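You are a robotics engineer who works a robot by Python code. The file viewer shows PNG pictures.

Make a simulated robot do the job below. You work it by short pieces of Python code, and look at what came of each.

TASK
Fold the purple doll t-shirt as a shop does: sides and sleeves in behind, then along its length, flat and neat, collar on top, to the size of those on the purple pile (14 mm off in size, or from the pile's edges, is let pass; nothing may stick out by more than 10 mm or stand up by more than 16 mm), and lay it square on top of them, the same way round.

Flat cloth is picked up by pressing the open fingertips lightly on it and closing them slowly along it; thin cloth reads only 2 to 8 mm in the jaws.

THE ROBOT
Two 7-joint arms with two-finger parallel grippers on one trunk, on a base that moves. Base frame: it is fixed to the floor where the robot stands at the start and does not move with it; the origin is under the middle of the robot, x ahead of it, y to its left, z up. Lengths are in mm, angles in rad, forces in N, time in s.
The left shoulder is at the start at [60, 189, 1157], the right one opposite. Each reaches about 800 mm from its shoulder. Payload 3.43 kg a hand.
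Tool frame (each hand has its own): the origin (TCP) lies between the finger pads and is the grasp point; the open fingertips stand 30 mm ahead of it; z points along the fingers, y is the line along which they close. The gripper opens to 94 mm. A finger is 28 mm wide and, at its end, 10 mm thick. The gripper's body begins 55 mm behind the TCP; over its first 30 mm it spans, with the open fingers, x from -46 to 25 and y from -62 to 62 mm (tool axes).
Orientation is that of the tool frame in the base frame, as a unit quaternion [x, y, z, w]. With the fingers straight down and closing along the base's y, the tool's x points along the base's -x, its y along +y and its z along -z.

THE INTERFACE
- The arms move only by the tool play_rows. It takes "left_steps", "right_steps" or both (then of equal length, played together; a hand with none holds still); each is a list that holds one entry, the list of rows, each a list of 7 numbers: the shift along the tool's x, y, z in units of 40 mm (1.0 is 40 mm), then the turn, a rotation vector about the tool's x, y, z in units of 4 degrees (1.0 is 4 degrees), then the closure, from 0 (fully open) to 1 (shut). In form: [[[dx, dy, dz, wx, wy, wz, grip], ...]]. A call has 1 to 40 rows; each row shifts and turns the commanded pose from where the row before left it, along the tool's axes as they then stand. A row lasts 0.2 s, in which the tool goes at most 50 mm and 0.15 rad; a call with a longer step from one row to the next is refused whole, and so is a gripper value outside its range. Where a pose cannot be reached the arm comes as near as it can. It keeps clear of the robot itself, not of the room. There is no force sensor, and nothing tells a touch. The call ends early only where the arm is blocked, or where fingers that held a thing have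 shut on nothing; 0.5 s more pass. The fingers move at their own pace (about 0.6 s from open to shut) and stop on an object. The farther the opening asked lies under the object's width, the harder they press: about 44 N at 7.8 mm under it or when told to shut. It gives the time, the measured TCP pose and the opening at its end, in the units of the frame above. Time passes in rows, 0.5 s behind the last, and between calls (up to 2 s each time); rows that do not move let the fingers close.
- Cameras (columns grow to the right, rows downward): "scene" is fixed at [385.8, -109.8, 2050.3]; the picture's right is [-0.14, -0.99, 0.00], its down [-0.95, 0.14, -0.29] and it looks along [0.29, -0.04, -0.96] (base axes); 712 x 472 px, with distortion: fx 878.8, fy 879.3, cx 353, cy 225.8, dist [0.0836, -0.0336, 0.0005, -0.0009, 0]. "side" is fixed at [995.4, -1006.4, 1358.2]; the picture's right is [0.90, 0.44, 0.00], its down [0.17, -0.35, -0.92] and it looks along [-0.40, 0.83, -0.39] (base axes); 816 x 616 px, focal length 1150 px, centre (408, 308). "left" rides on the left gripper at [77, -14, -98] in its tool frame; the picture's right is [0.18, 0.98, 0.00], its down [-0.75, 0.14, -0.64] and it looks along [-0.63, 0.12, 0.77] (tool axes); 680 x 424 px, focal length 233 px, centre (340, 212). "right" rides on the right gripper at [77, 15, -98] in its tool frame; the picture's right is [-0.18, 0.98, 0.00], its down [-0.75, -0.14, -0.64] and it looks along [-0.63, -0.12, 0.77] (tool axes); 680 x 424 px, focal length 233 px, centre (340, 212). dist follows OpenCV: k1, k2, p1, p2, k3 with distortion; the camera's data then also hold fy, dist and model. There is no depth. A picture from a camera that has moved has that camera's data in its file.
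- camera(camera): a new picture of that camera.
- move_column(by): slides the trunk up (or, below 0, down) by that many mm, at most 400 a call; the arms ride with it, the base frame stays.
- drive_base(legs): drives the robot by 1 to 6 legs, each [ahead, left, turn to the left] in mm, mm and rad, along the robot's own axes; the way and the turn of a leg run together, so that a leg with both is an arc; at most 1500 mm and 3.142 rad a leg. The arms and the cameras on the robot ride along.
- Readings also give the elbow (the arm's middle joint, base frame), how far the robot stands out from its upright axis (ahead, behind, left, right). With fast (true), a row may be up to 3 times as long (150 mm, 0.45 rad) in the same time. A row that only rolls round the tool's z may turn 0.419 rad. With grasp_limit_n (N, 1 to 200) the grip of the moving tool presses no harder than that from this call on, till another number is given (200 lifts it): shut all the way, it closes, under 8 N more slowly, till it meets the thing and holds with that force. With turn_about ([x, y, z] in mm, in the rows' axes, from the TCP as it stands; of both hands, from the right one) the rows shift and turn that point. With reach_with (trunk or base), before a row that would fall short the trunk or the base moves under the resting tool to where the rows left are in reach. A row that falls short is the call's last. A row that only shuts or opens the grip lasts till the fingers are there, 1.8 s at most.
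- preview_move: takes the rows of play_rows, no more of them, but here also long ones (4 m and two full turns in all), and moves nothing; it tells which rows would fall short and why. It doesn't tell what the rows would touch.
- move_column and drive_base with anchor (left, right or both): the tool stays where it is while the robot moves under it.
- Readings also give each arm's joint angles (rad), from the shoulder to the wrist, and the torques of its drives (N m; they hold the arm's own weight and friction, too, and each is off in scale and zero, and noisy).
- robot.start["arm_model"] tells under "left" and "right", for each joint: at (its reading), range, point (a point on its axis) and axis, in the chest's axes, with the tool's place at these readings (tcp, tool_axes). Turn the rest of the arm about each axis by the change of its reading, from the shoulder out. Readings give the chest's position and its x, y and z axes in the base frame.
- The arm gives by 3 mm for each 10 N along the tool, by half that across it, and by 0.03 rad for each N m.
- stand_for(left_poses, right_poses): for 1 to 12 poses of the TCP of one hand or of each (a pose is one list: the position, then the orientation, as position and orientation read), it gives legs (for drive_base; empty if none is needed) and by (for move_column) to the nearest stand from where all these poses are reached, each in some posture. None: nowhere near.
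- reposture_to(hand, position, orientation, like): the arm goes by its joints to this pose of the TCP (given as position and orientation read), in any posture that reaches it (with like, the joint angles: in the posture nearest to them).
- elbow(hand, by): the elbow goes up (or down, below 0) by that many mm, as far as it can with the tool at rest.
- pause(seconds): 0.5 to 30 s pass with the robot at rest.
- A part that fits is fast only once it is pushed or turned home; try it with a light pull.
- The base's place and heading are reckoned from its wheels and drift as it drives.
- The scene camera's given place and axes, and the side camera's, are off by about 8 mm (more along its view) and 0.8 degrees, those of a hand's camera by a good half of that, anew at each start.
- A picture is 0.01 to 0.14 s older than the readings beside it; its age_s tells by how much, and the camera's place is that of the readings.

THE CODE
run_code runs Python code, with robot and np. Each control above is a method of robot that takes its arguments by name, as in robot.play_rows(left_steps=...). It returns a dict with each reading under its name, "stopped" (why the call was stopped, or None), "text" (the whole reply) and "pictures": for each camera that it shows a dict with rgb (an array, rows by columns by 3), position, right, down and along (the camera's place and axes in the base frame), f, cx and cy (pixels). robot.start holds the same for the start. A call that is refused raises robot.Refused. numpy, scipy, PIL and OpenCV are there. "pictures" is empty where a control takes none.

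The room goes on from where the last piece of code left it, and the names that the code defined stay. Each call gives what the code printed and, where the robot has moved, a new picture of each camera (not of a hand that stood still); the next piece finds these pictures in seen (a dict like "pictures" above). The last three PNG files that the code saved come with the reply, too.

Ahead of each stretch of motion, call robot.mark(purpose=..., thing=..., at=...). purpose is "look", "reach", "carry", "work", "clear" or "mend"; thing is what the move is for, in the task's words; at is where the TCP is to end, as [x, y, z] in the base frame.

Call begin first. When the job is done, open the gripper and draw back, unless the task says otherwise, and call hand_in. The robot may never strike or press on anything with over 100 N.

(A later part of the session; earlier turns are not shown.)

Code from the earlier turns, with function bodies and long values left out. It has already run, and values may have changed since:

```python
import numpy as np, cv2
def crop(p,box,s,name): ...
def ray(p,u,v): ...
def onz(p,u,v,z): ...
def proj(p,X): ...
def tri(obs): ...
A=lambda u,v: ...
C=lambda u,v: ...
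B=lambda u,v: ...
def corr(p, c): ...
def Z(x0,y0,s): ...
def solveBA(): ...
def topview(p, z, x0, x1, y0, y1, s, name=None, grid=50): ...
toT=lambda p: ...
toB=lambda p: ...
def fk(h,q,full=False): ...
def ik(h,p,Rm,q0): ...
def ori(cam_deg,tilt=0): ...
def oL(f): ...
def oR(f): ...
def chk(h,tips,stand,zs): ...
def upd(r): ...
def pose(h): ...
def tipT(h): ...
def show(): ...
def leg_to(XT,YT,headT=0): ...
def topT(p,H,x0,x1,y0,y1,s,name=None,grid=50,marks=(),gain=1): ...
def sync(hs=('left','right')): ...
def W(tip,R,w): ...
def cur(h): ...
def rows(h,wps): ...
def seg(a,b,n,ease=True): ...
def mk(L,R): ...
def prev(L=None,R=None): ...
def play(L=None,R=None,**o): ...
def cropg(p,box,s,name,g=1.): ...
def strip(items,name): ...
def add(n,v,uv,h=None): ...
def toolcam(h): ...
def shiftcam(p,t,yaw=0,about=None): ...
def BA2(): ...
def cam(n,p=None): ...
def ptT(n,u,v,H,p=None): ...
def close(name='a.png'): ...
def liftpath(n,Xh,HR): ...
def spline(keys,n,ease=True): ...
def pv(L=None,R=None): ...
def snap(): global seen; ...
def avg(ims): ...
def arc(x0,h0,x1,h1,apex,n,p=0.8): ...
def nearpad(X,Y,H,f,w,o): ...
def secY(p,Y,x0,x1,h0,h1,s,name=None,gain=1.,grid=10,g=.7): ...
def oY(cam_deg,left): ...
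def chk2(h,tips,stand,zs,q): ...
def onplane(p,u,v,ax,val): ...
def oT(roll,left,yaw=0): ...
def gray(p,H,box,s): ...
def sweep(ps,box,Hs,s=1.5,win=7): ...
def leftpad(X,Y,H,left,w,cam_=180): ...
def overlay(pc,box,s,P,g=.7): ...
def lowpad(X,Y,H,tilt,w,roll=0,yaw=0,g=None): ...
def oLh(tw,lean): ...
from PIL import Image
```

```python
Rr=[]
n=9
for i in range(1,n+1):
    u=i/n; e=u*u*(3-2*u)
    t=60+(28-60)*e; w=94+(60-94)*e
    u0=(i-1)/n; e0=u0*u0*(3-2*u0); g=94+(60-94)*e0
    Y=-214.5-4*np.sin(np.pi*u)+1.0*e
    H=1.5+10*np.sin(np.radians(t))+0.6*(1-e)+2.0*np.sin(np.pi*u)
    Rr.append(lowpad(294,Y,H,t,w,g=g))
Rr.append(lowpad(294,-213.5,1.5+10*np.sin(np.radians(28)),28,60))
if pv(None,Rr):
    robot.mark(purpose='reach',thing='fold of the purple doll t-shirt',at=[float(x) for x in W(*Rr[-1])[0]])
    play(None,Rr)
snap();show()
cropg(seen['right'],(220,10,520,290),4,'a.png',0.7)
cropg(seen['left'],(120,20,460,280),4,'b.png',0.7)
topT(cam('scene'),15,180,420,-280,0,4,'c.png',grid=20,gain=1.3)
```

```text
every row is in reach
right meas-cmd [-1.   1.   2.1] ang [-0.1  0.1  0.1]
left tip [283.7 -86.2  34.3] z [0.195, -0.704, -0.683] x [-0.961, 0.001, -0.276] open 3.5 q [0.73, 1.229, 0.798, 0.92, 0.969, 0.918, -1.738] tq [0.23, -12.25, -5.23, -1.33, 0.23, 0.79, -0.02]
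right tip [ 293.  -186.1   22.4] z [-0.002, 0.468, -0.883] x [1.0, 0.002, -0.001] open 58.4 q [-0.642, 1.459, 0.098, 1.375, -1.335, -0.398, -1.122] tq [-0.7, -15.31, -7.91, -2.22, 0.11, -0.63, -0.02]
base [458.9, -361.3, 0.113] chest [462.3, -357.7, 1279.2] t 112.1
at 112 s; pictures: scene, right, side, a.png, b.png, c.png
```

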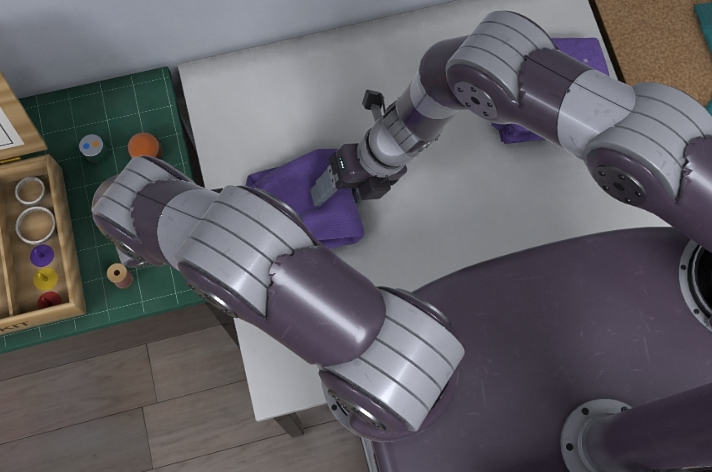

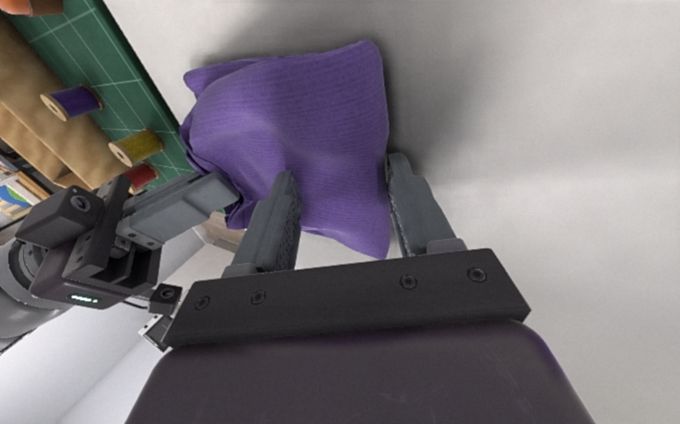

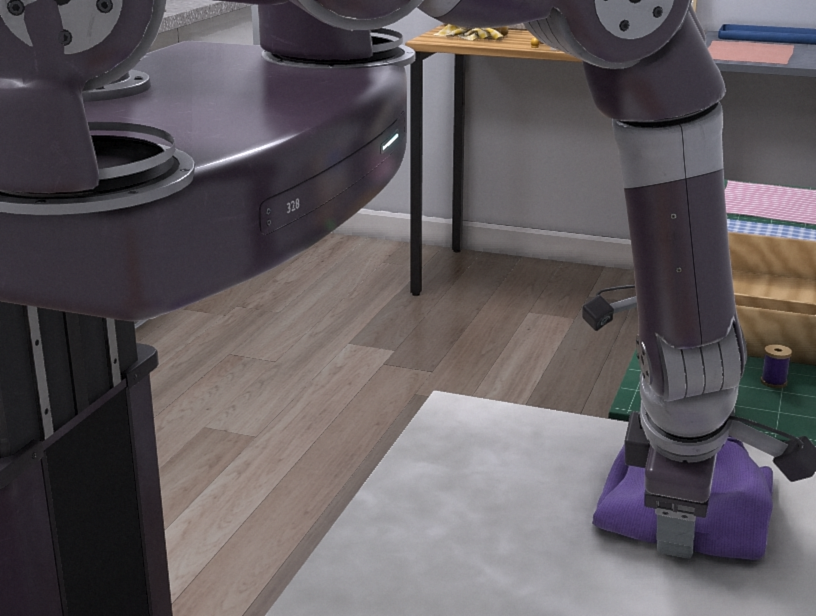

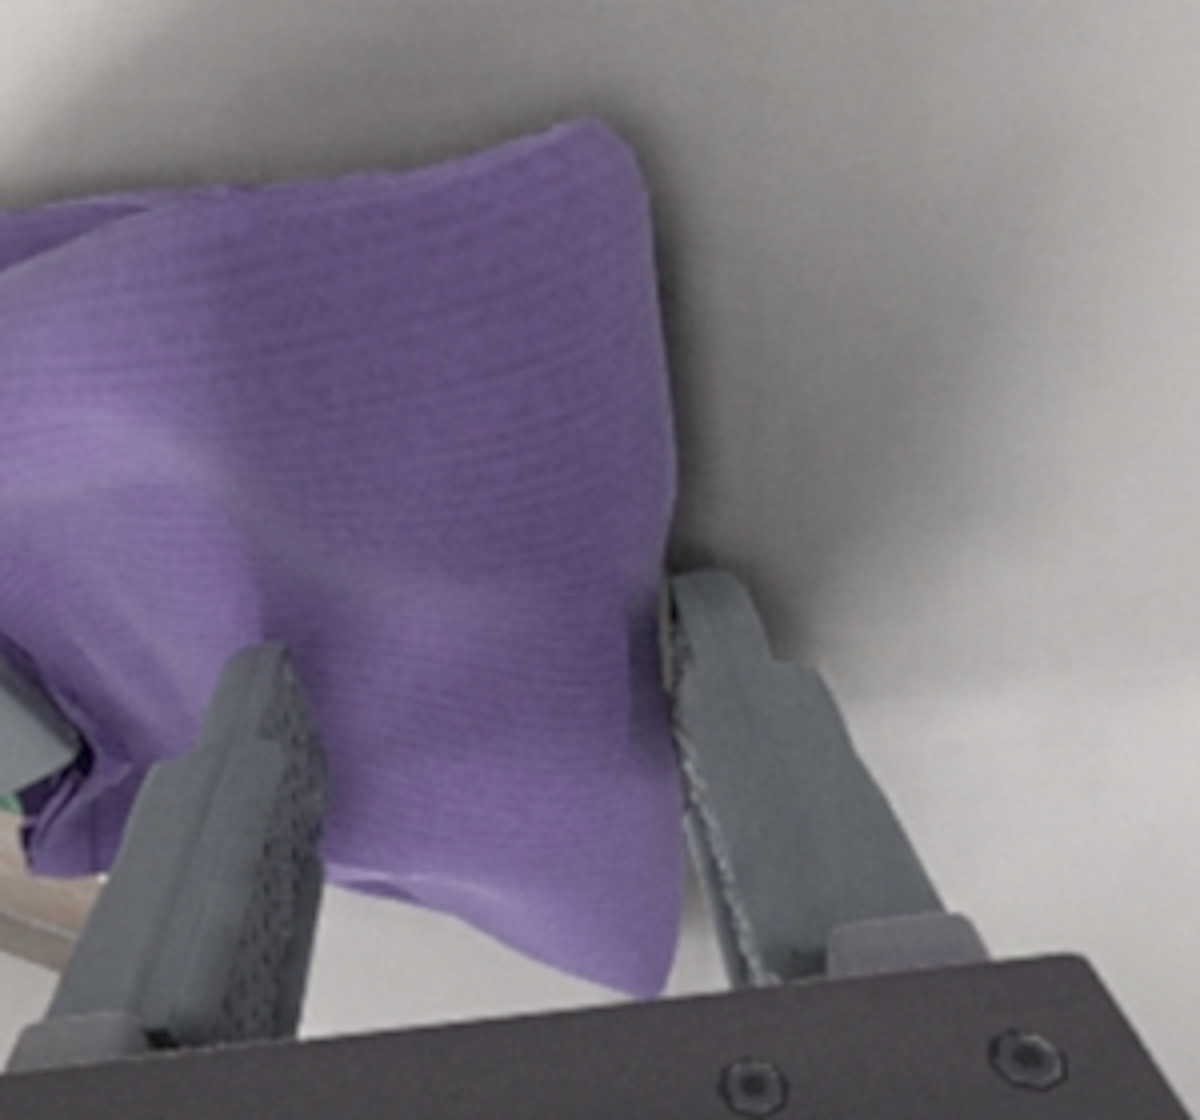

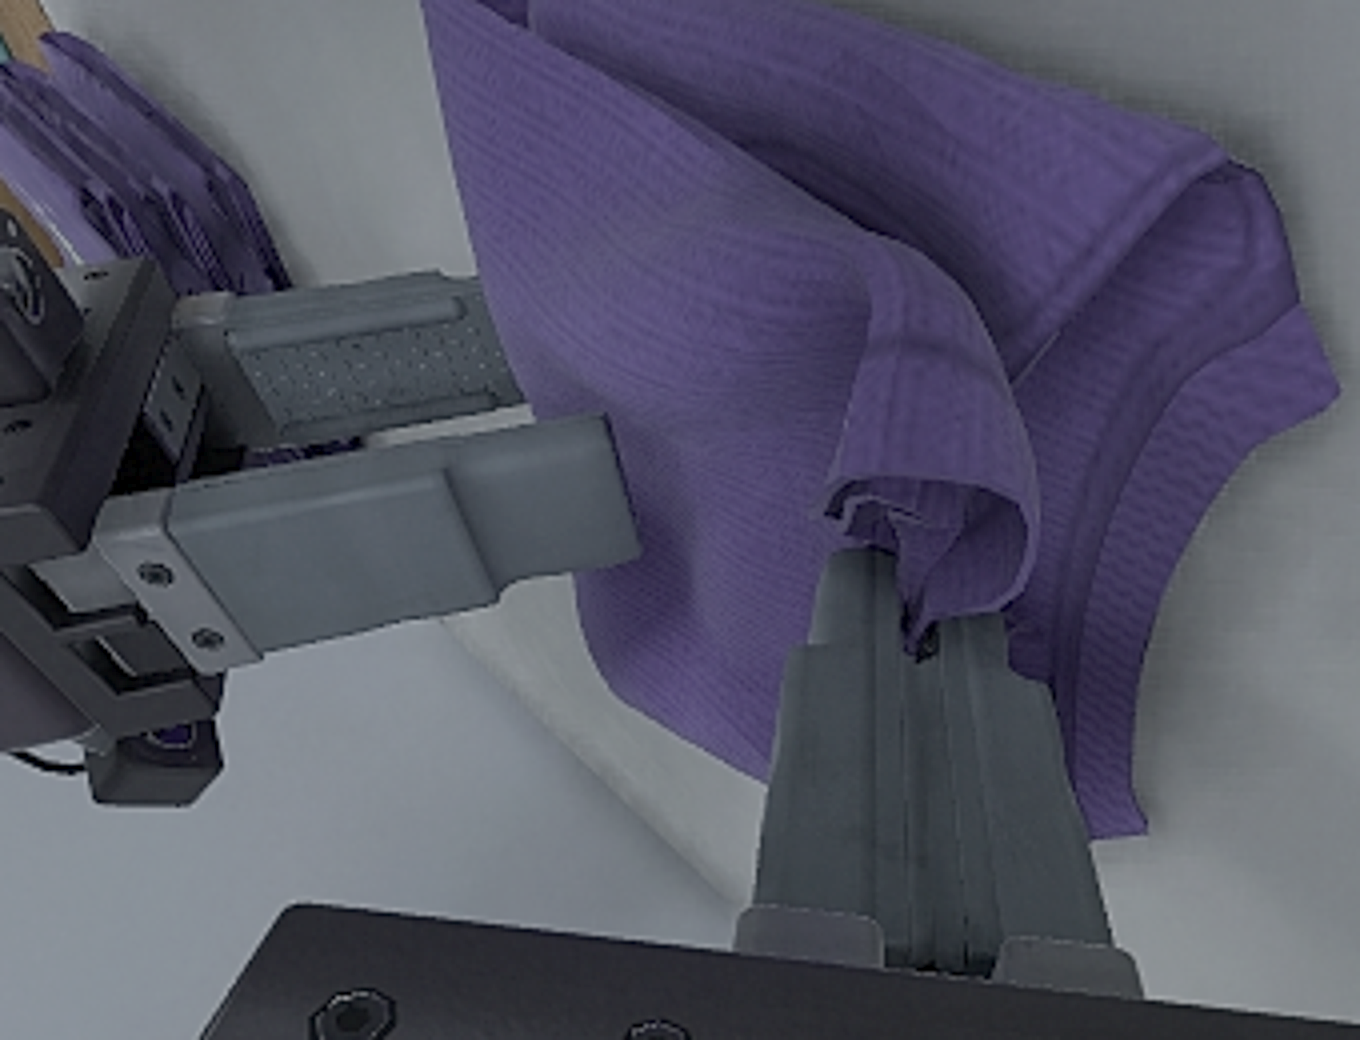

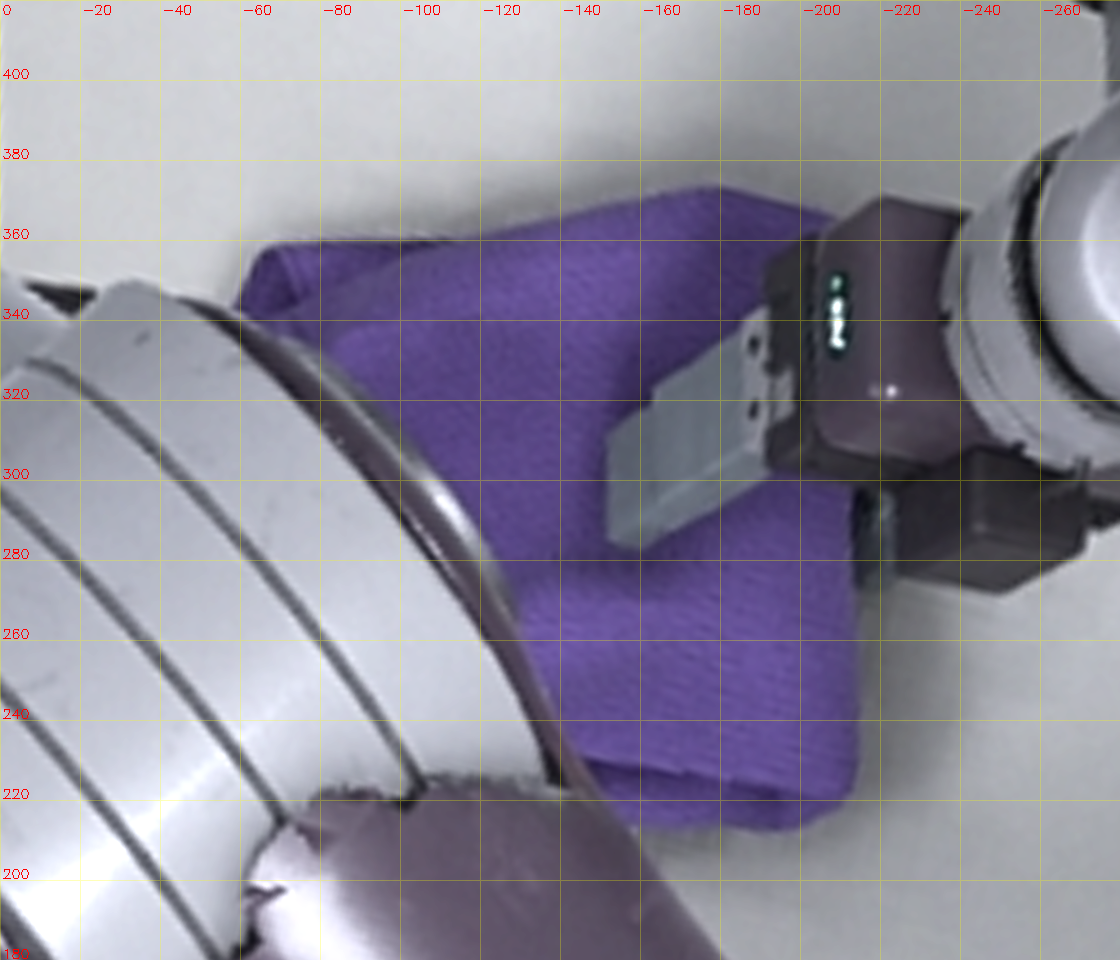

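```python
cl=cam('left'); cr=cam('right')
print(toT(cl['position']),toT(cr['position']))
def rayY(name,u,v,Y):
    a=np.array(ptT(name,u,v,0.0)); b=np.array(ptT(name,u,v,50.0))
    a=np.r_[a[:2],0]; b=np.r_[b[:2],50]
    s=(Y-a[1])/(b[1]-a[1]); return a+s*(b-a)
z=Z(120,20,4)
for c in [(425,0),(450,140),(480,278),(505,340),(535,405),(577,590),(590,650),(615,695)]:
    u,v=z(*c); print(c,[np.round(rayY('left',u,v,Y),1) for Y in (-205,-195)])
# upper finger tip corners seen by left
for c in [(607,415),(642,555)]:
    u,v=z(*c); print('tip',c,[np.round(rayY('left',u,v,Y),1) for Y in (-152,)])
z=Z(220,10,4)
for c in [(628,595),(632,740),(668,600),(672,720),(675,480),(600,120),(640,170),(660,995)]:
    u,v=z(*c); print('R',c,[np.round(ptT('right',u,v,H),1) for H in (12,22)])
cropg(seen['side'],(570,420,816,590),5,'a.png',0.7)
```

```text
[182.9 -10.3 887.2] [ 372.4 -258.   907.5]
(425, 0) [array([ 223.1, -205. ,   25.8]), array([ 221. , -195. ,   30.2])]
(450, 140) [array([ 242.6, -205. ,   29.3]), array([ 239.5, -195. ,   33.5])]
(480, 278) [array([ 265.8, -205. ,   32.3]), array([ 261.6, -195. ,   36.3])]
(505, 340) [array([ 278.7, -205. ,   31.5]), array([ 273.8, -195. ,   35.5])]
(535, 405) [array([ 294.3, -205. ,   29.7]), array([ 288.5, -195. ,   33.8])]
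(577, 590) [array([ 344.9, -205. ,   34.6]), array([ 336.6, -195. ,   38.5])]
(590, 650) [array([ 365.4, -205. ,   36.8]), array([ 356. , -195. ,   40.6])]
(615, 695) [array([ 385.8, -205. ,   34.2]), array([ 375.4, -195. ,   38.1])]
tip (607, 415) [array([ 270.8, -152. ,   39.5])]
tip (642, 555) [array([ 301., -152.,   40.])]
R (628, 595) [array([ 304.2, -207.4,   12. ]), array([ 309.9, -211.7,   22. ])]
R (632, 740) [array([ 276.7, -205.9,   12. ]), array([ 284.7, -210.3,   22. ])]
R (668, 600) [array([ 303.9, -213.6,   12. ]), array([ 309.7, -217.4,   22. ])]
R (672, 720) [array([ 282. , -213.2,   12. ]), array([ 289.7, -217. ,   22. ])]
R (675, 480) [array([ 322. , -215.6,   12. ]), array([ 326.3, -219.1,   22. ])]
R (600, 120) [array([ 362.5, -208.9,   12. ]), array([ 363.4, -213.1,   22. ])]
R (640, 170) [array([ 357.4, -213.2,   12. ]), array([ 358.7, -217. ,   22. ])]
R (660, 995) [array([ 208.2, -206.8,   12. ]), array([ 222. , -211.2,   22. ])]
at 112 s; pictures: a.png
```

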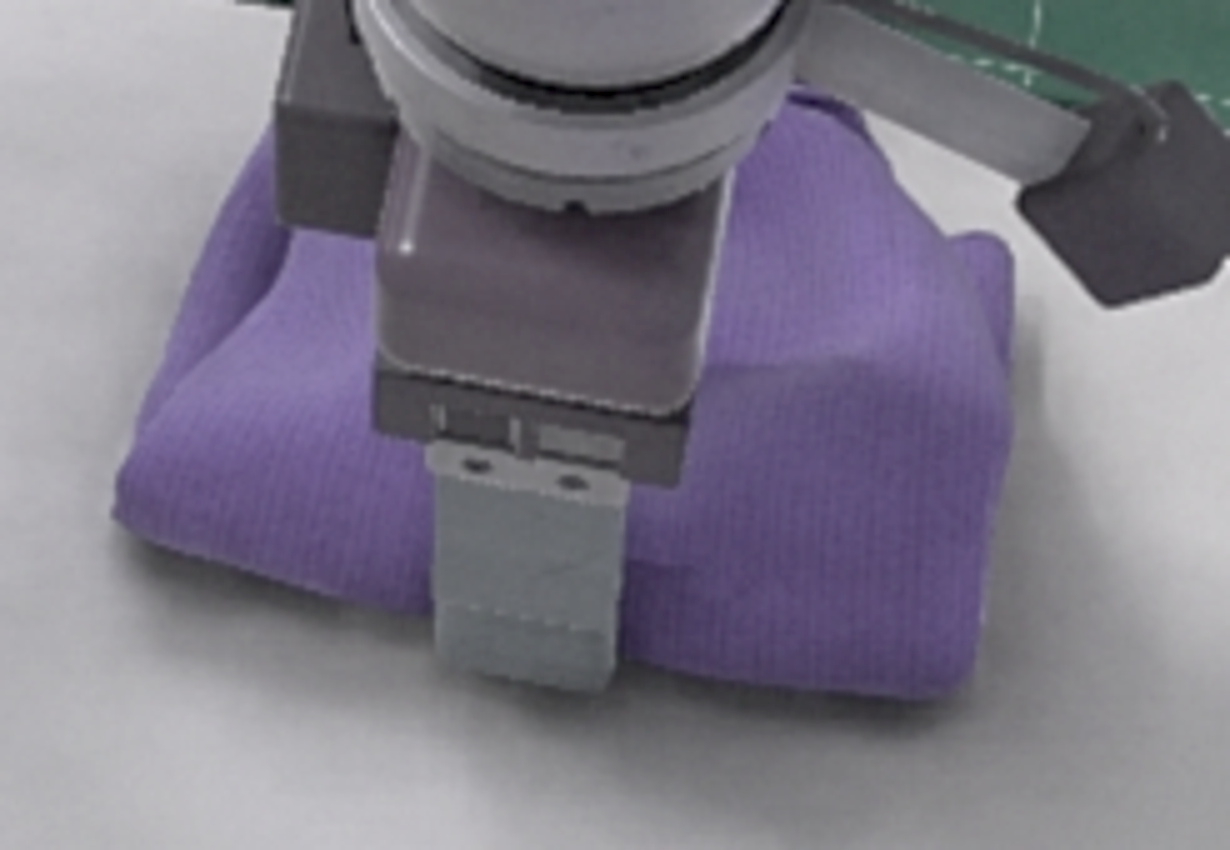

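```python
ts=[31,37,42,45,45,45,45,45,45,45,45,45]
ws=[59,57,54,49,44,39,34,29,24,20,16,16]
gs=[60]+ws[:-1]
Ys=[-213,-212.3,-211.7,-211.2,-211,-211,-211,-211,-211,-211,-211,-211]
Rr=[lowpad(294,Y,1.5+10*np.sin(np.radians(t)),t,w,g=g) for Y,t,w,g in zip(Ys,ts,ws,gs)]
c=cur('left')
Ly=[-88,-88,-88,-88.5,-90,-92,-94.5,-97,-99.5,-101.3,-102,-102]
L=[(np.array([285,y,32.]),c[1],0) for y in Ly]
if pv(L,Rr):
    robot.mark(purpose='reach',thing='fold of the purple doll t-shirt',at=[float(x) for x in W(*Rr[-1])[0]])
    play(L,Rr)
snap();show()
cropg(seen['right'],(220,10,520,290),4,'a.png',0.7)
cropg(seen['left'],(120,20,460,280),4,'b.png',0.7)
topT(cam('scene'),15,180,420,-280,0,4,'c.png',grid=20,gain=1.3)
```

```text
every row is in reach
left meas-cmd [-1.7  1.4  2.2] ang [ 0.3 -0.   0. ]
right meas-cmd [-2.4  1.1  2.4] ang [-0.1  0.2  0.2]
left tip [ 283.3 -100.5   34.1] z [0.195, -0.704, -0.683] x [-0.961, 0.001, -0.276] open 3.5 q [0.7, 1.208, 0.829, 0.937, 1.012, 0.899, -1.763] tq [0.2, -12.39, -4.91, -0.51, 0.2, 0.79, -0.04]
right tip [ 291.5 -204.3   16.5] z [-0.005, 0.705, -0.709] x [1.0, 0.004, -0.003] open 15.4 q [-0.483, 1.517, 0.223, 1.312, -1.176, -0.749, -1.452] tq [0.25, -13.36, -7.02, -1.65, 0.22, 0.05, 0.05]
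base [458.9, -361.3, 0.113] chest [462.0, -358.1, 1279.2] t 114.8
at 115 s; pictures: scene, right, left, side, a.png, b.png, c.png
```

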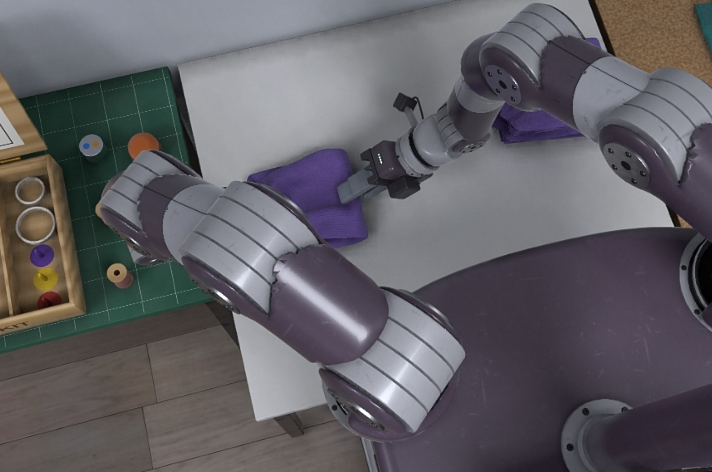

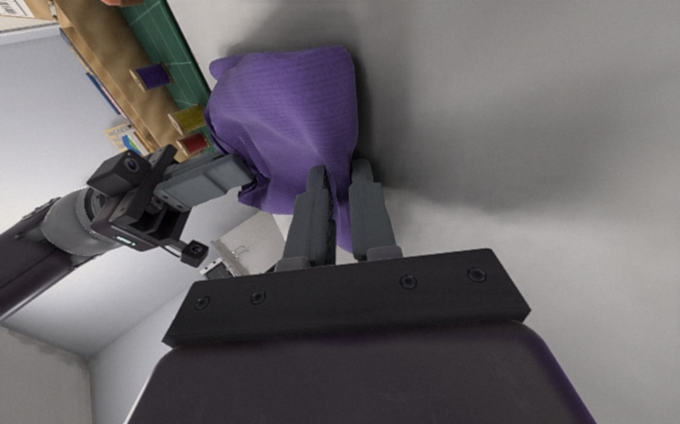

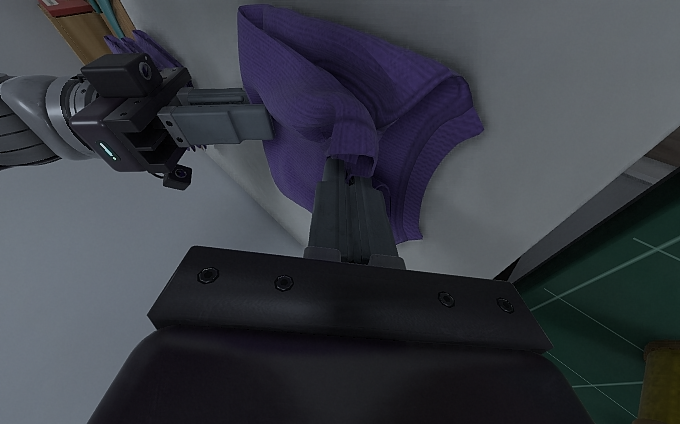

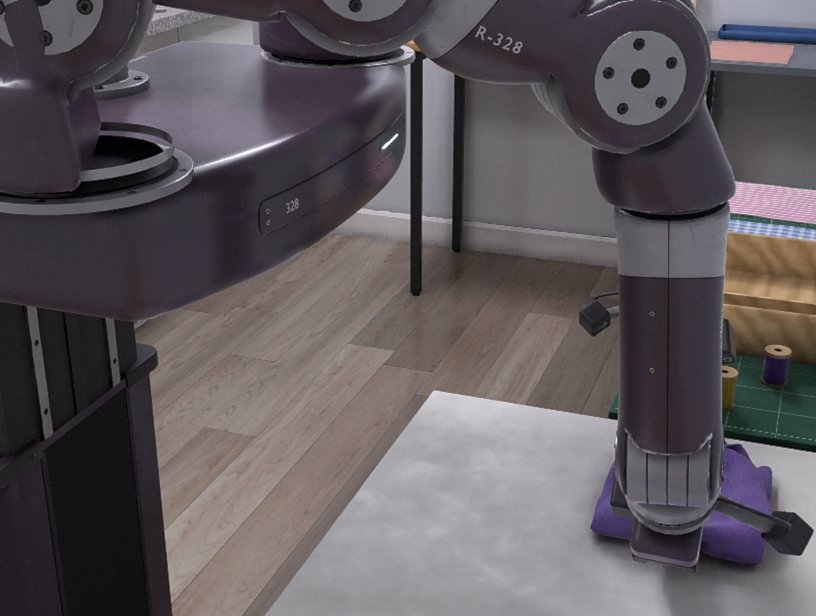

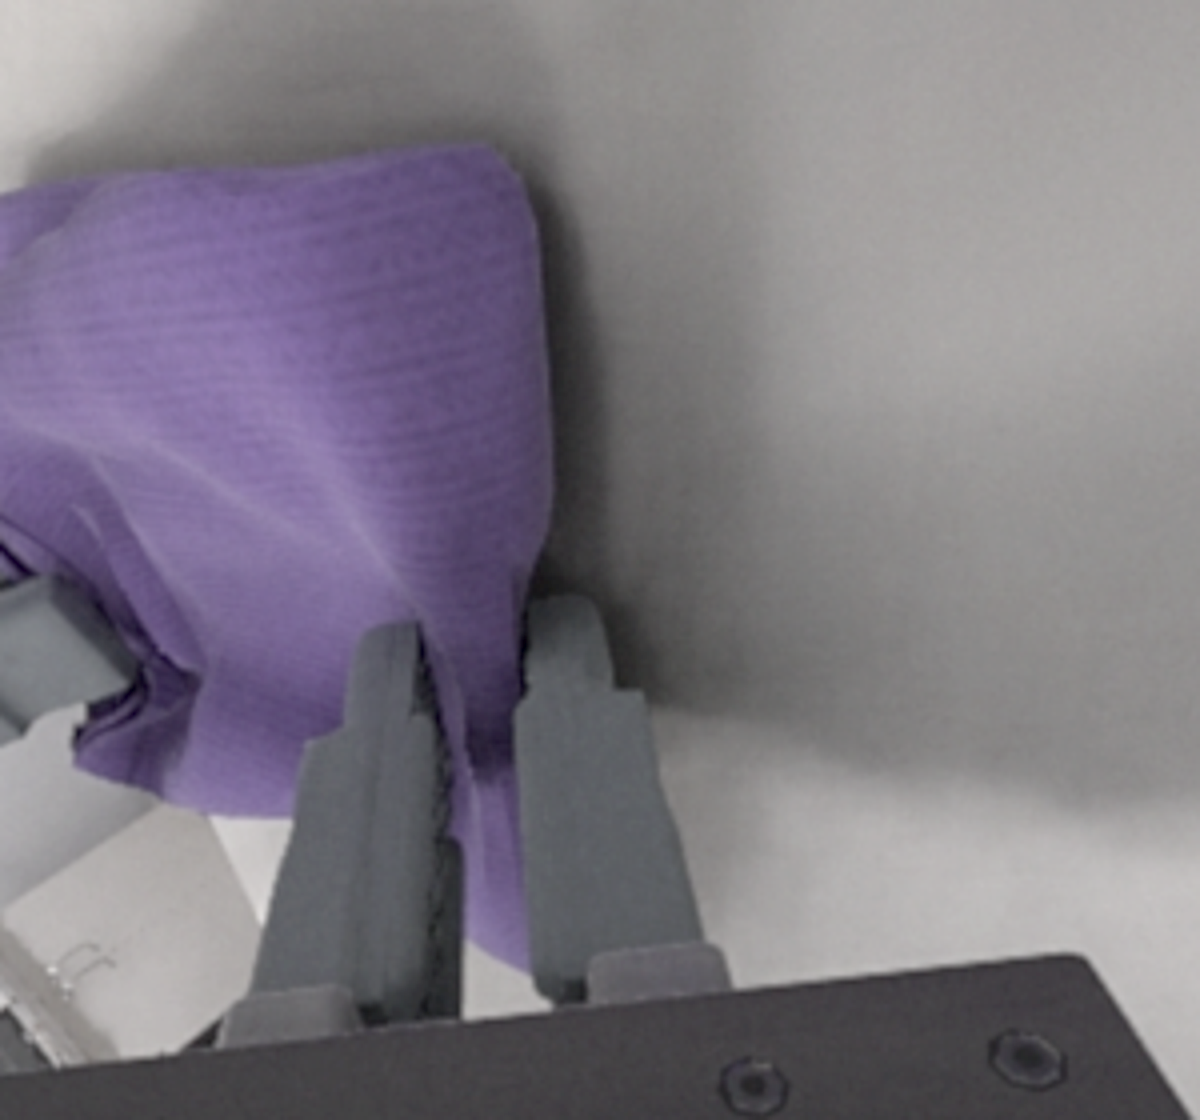

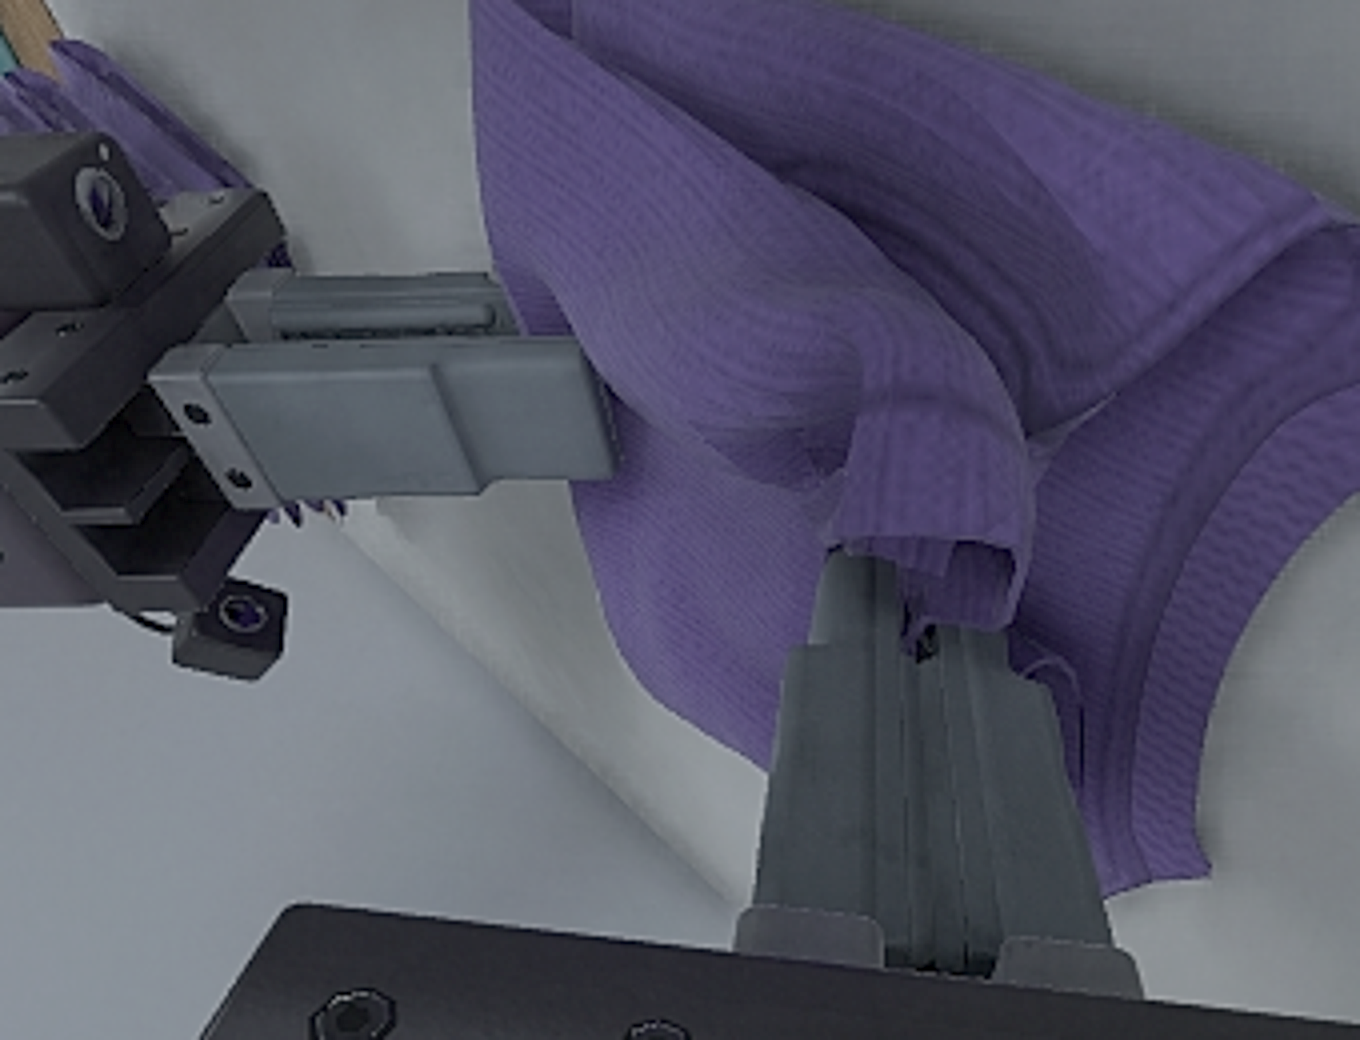

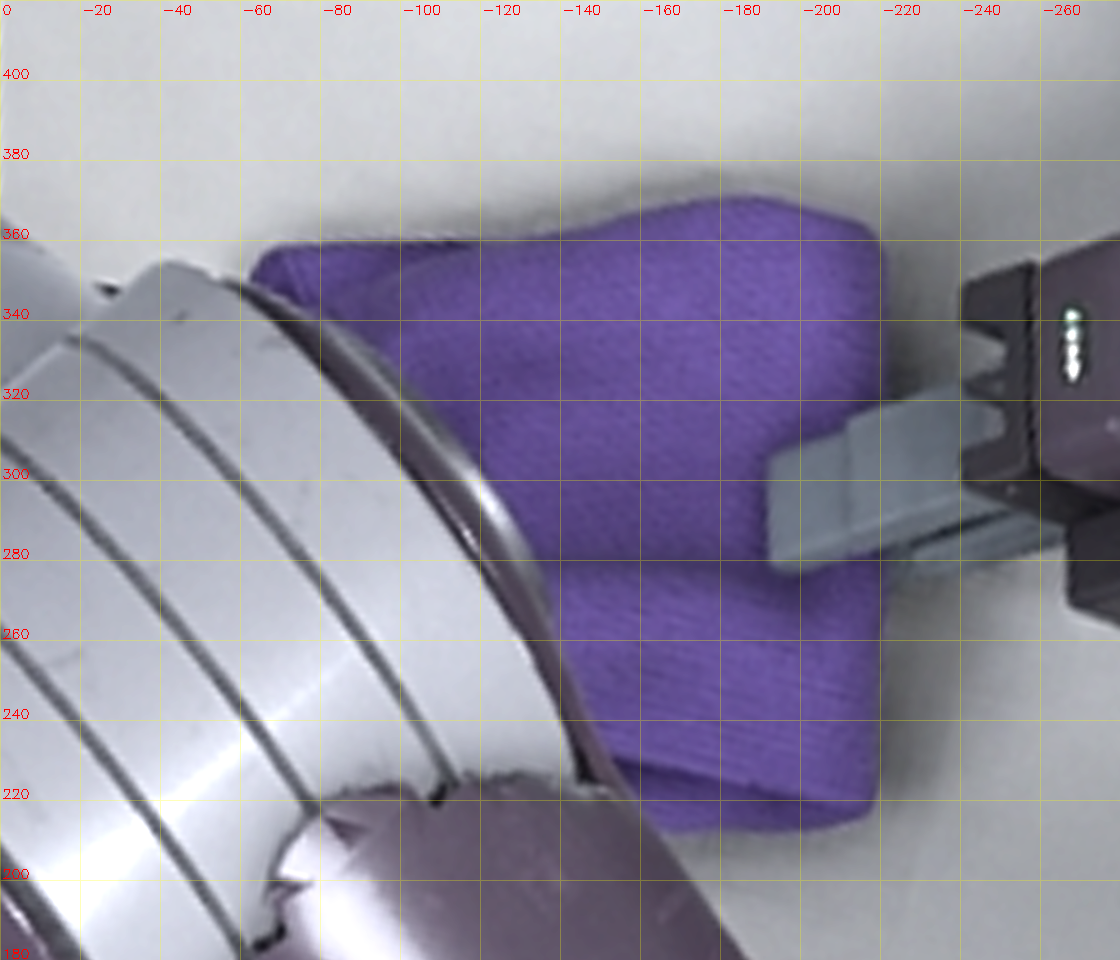

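```python
c=cur('right')
robot.mark(purpose='reach',thing='fold of the purple doll t-shirt',at=[float(x) for x in W(*c)[0]])
play(None,[(c[0],c[1],0)],grasp_limit_n=25)
snap();show()
cropg(seen['right'],(220,10,520,290),4,'a.png',0.7)
cropg(seen['left'],(160,0,500,260),4,'b.png',0.7)
cropg(seen['side'],(570,420,816,590),5,'c.png',0.7)
```

```text
right meas-cmd [-1.6  1.3  2.2] ang [-0.1 -0.   0.1]
left tip [ 283.2 -100.4   34.2] z [0.195, -0.704, -0.683] x [-0.961, 0.001, -0.276] open 3.5 q [0.7, 1.206, 0.829, 0.937, 1.012, 0.897, -1.765] tq [0.01, -11.68, -5.09, -1.1, 0.15, 0.86, -0.03]
right tip [ 292.3 -204.1   16.3] z [-0.001, 0.705, -0.709] x [1.0, 0.003, 0.001] open 5.9 q [-0.483, 1.517, 0.225, 1.311, -1.171, -0.745, -1.456] tq [-0.82, -13.9, -6.53, -1.06, 0.01, -0.61, -0.02]
base [459.0, -361.3, 0.113] chest [462.3, -358.0, 1279.2] t 115.6
at 116 s; pictures: scene, right, side, a.png, b.png, c.png
```

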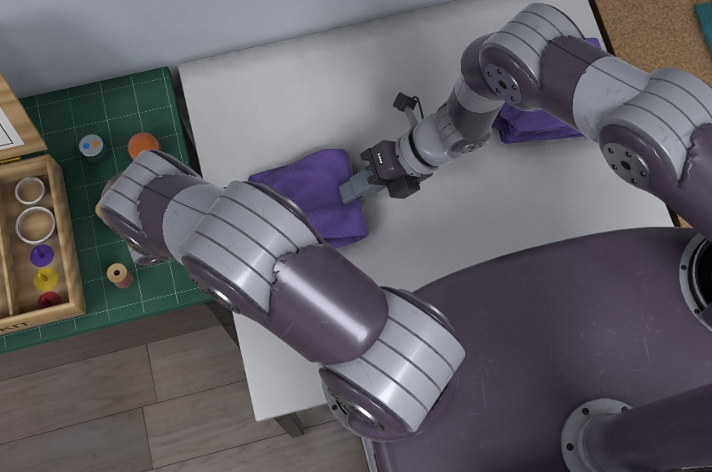

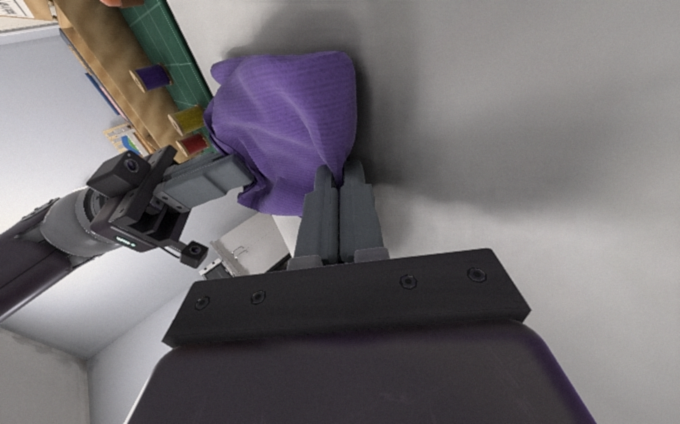

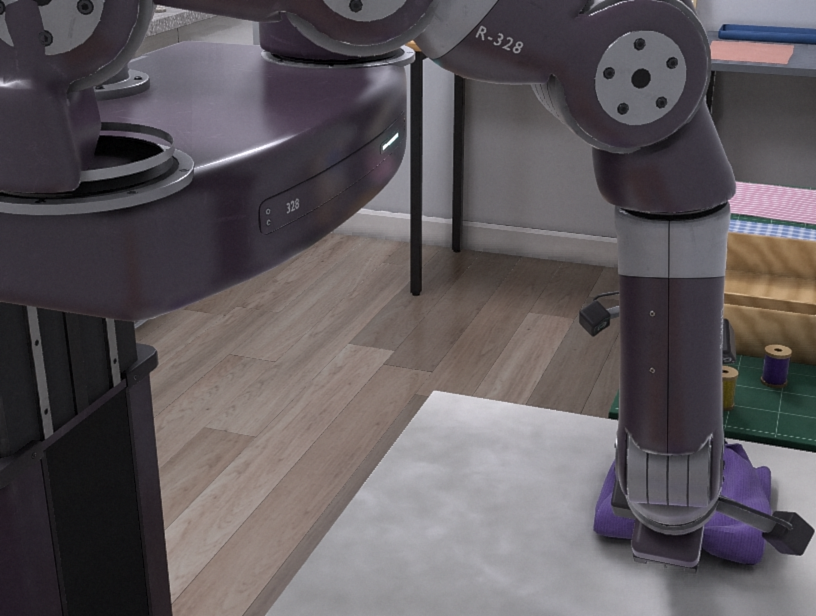

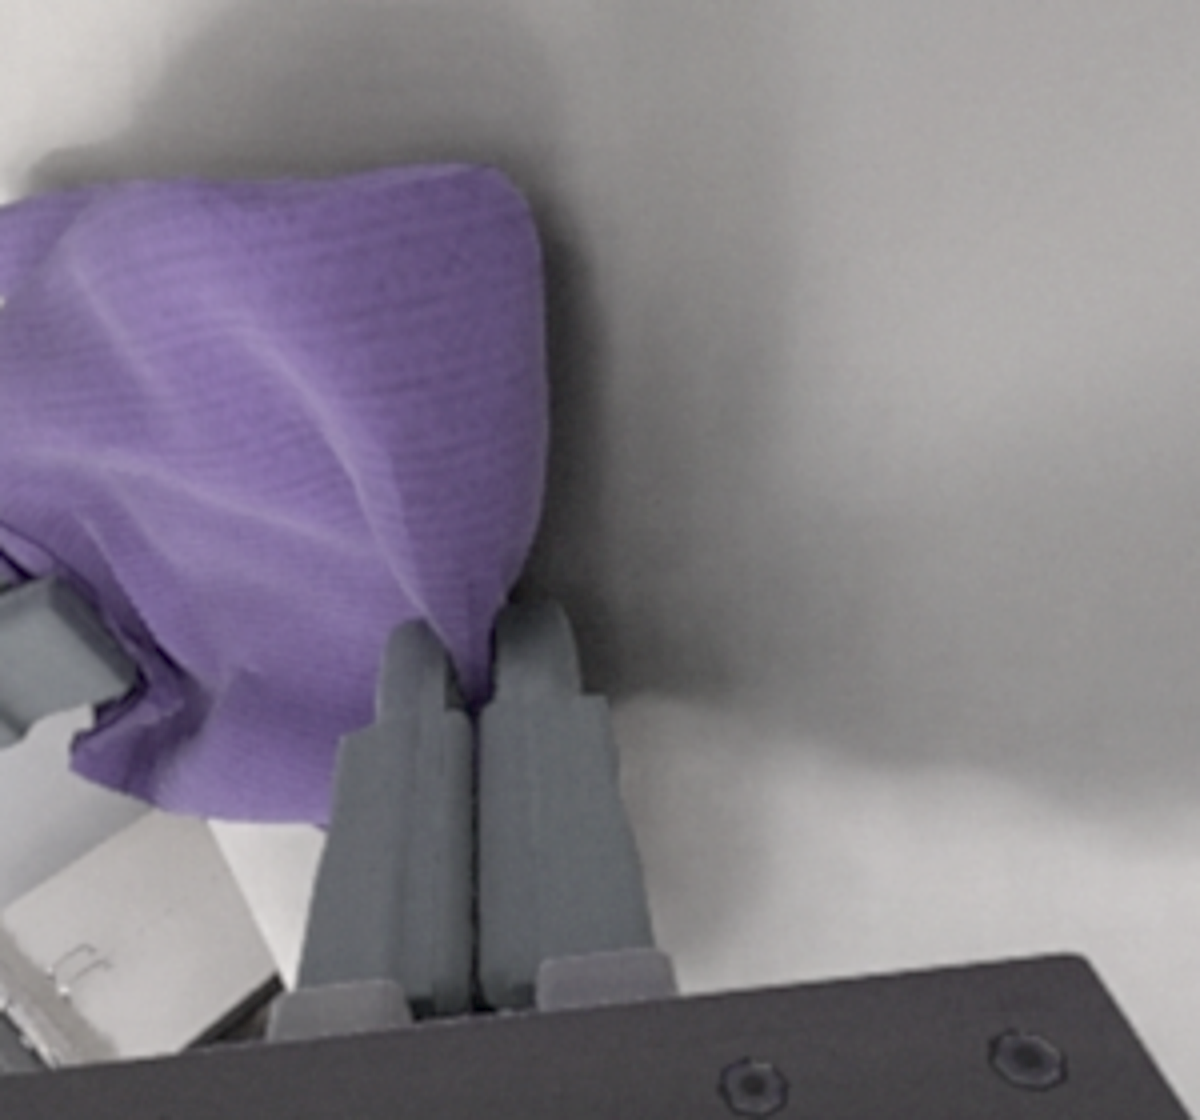

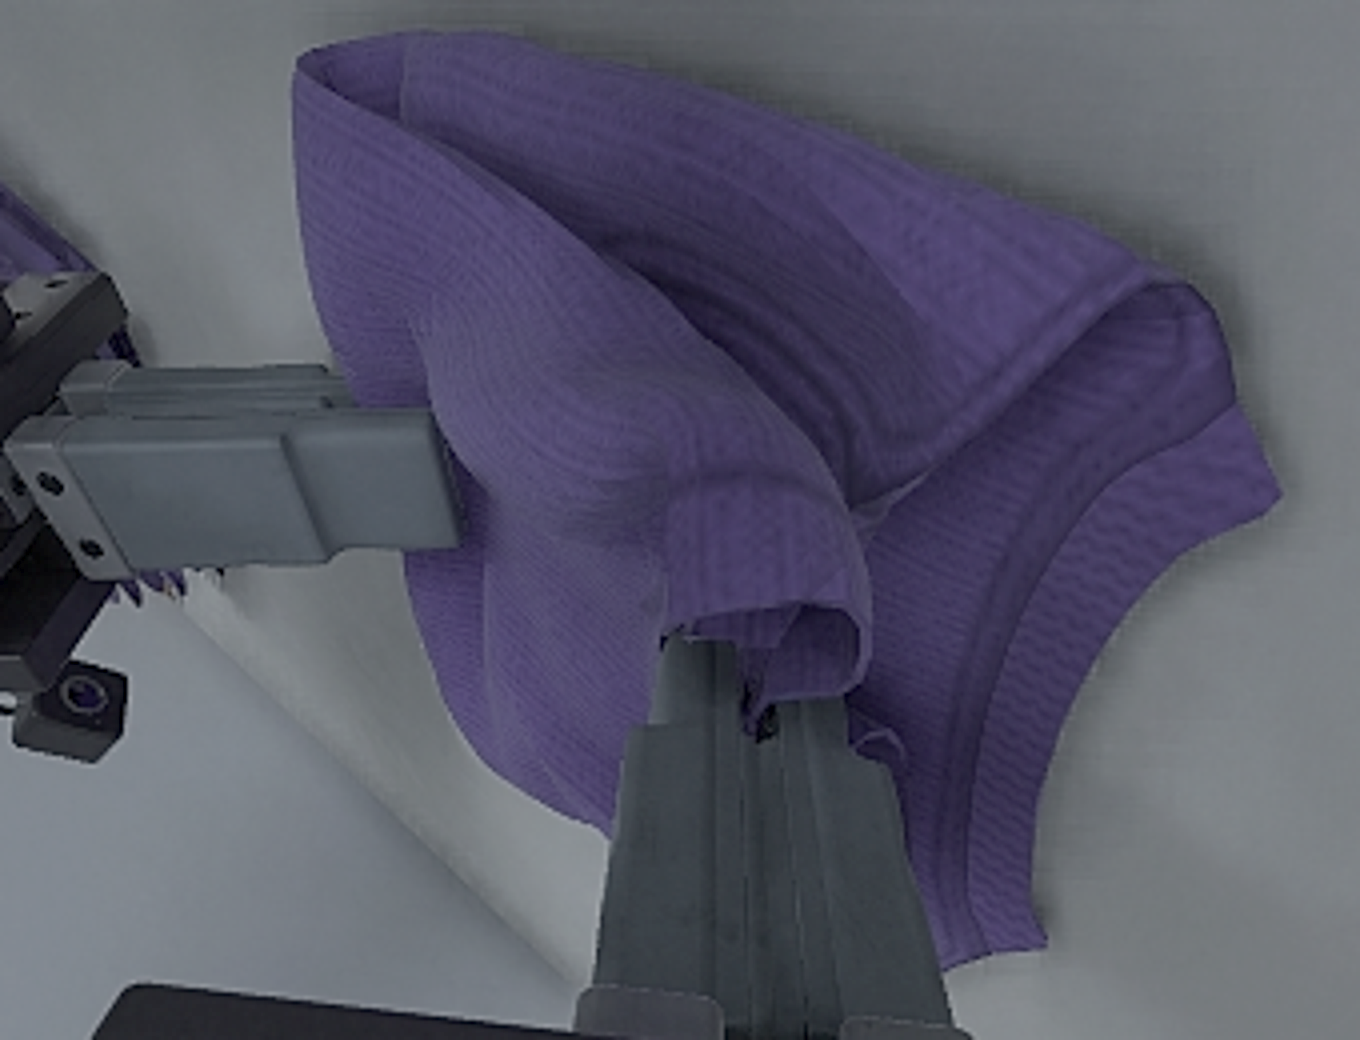

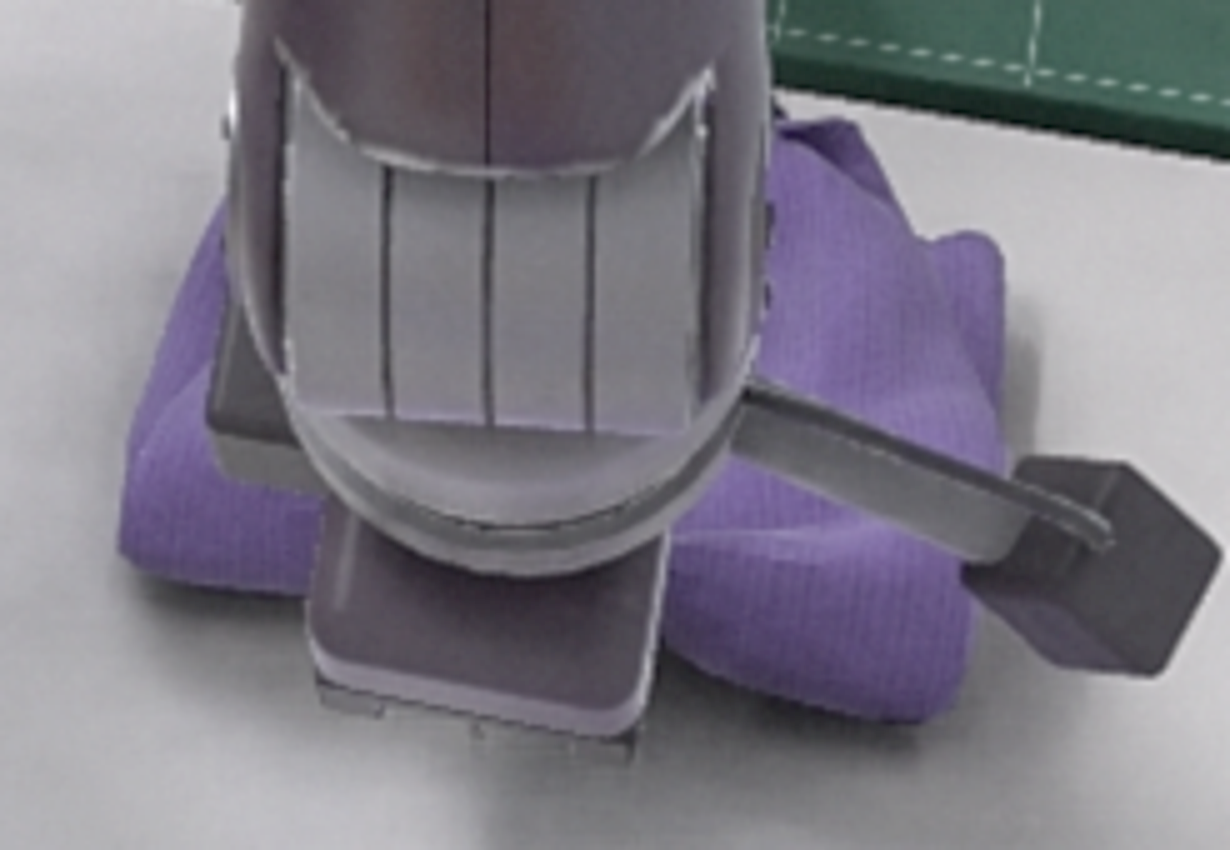

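```python
c=cur('left')
R0=c[1]
L=[(np.array([285,-98,32.]),R0,0),(np.array([285,-93,31.]),R0,0),(np.array([285,-91,31.]),R0,0),(np.array([285,-91,31.]),R0,22)]
k=[(np.array([285,-91,31.]),R0,22),(np.array([282,-70,45.]),oLh(12,42),24),(np.array([283,-58,70.]),oLh(5,28),24),(np.array([285,-68,88.]),oLh(0,12),20)]
L+=spline(k,9)
if pv(L,None):
    robot.mark(purpose='clear',thing='hem of the purple doll t-shirt',at=[float(x) for x in W(*L[-1])[0]])
    play(L,None)
snap();show()
cropg(seen['right'],(160,10,420,290),4,'a.png',0.7)
cropg(seen['left'],(120,20,560,300),3,'b.png',0.7)
cropg(seen['side'],(570,400,816,590),5,'c.png',0.7)
```

```text
Traceback (most recent call last):
  File "code70", line 5, in <module>
    L+=spline(k,9)
       ~~~~~~^^^^^
  File "code21", line 4, in spline
    K=np.array(keys,float);d=np.r_[0,np.cumsum(np.linalg.norm(np.diff(K[:,:2],axis=0),axis=1))];d/=d[-1]
ValueError: setting an array element with a sequence. The requested array has an inhomogeneous shape after 2 dimensions. The detected shape was (4, 3) + inhomogeneous part.
at 116 s; pictures: none, as the robot has not moved
```

```python
from scipy.interpolate import PchipInterpolator, CubicSpline
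from scipy.spatial.transform import Rotation as Rot, RotationSpline
def wsp(keys,n,ease=True,rw=60):
    P=np.array([k[0] for k in keys],float); G=np.array([k[2] for k in keys],float)
    Rs=Rot.from_quat([k[1].as_quat() for k in keys])
    d=np.r_[0,np.cumsum([np.hypot(np.linalg.norm(P[i+1]-P[i]),rw*(Rs[i].inv()*Rs[i+1]).magnitude())+1e-3 for i in range(len(P)-1)])]; d/=d[-1]
    fp=PchipInterpolator(d,P); fg=PchipInterpolator(d,G); fr=RotationSpline(d,Rs)
    out=[]
    for i in range(1,n+1):
        u=i/n; e=(0.5*u*u*(3-2*u)+0.5*u) if ease else u
        out.append((fp(e),fr(e),float(fg(e))))
    return out
c=cur('left')
R0=c[1]
L=[(np.array([285,-98,32.]),R0,0),(np.array([285,-93,31.]),R0,0),(np.array([285,-91,31.]),R0,0),(np.array([285,-91,31.]),R0,22)]
k=[(np.array([285,-91,31.]),R0,22),(np.array([282,-70,45.]),oLh(12,42),24),(np.array([283,-58,70.]),oLh(5,28),24),(np.array([285,-68,88.]),oLh(0,12),20)]
L+=wsp(k,9)
if pv(L,None):
    robot.mark(purpose='clear',thing='hem of the purple doll t-shirt',at=[float(x) for x in W(*L[-1])[0]])
    play(L,None)
snap();show()
cropg(seen['right'],(160,10,420,290),4,'a.png',0.7)
cropg(seen['left'],(120,20,560,300),3,'b.png',0.7)
cropg(seen['side'],(570,400,816,590),5,'c.png',0.7)
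```

```text
every row is in reach
left meas-cmd [-1.3  0.9  2.5] ang [ 0.  -0.1  0.1]
left tip [283.8 -67.1  90.5] z [0.003, -0.207, -0.978] x [-1.0, -0.001, -0.002] open 19.9 q [0.431, 0.768, 0.799, 1.407, 0.658, 0.316, -1.073] tq [0.59, -11.1, -6.84, -1.59, 0.08, 0.26, -0.07]
right tip [ 292.2 -204.2   16.5] z [-0.003, 0.704, -0.71] x [1.0, 0.003, -0.001] open 5.9 q [-0.485, 1.515, 0.225, 1.312, -1.171, -0.745, -1.456] tq [-0.86, -13.94, -6.74, -1.26, -0.01, -0.69, 0.0]
base [458.9, -361.3, 0.113] chest [462.6, -358.7, 1279.2] t 118.8
at 119 s; pictures: scene, left, side, a.png, b.png, c.png
```

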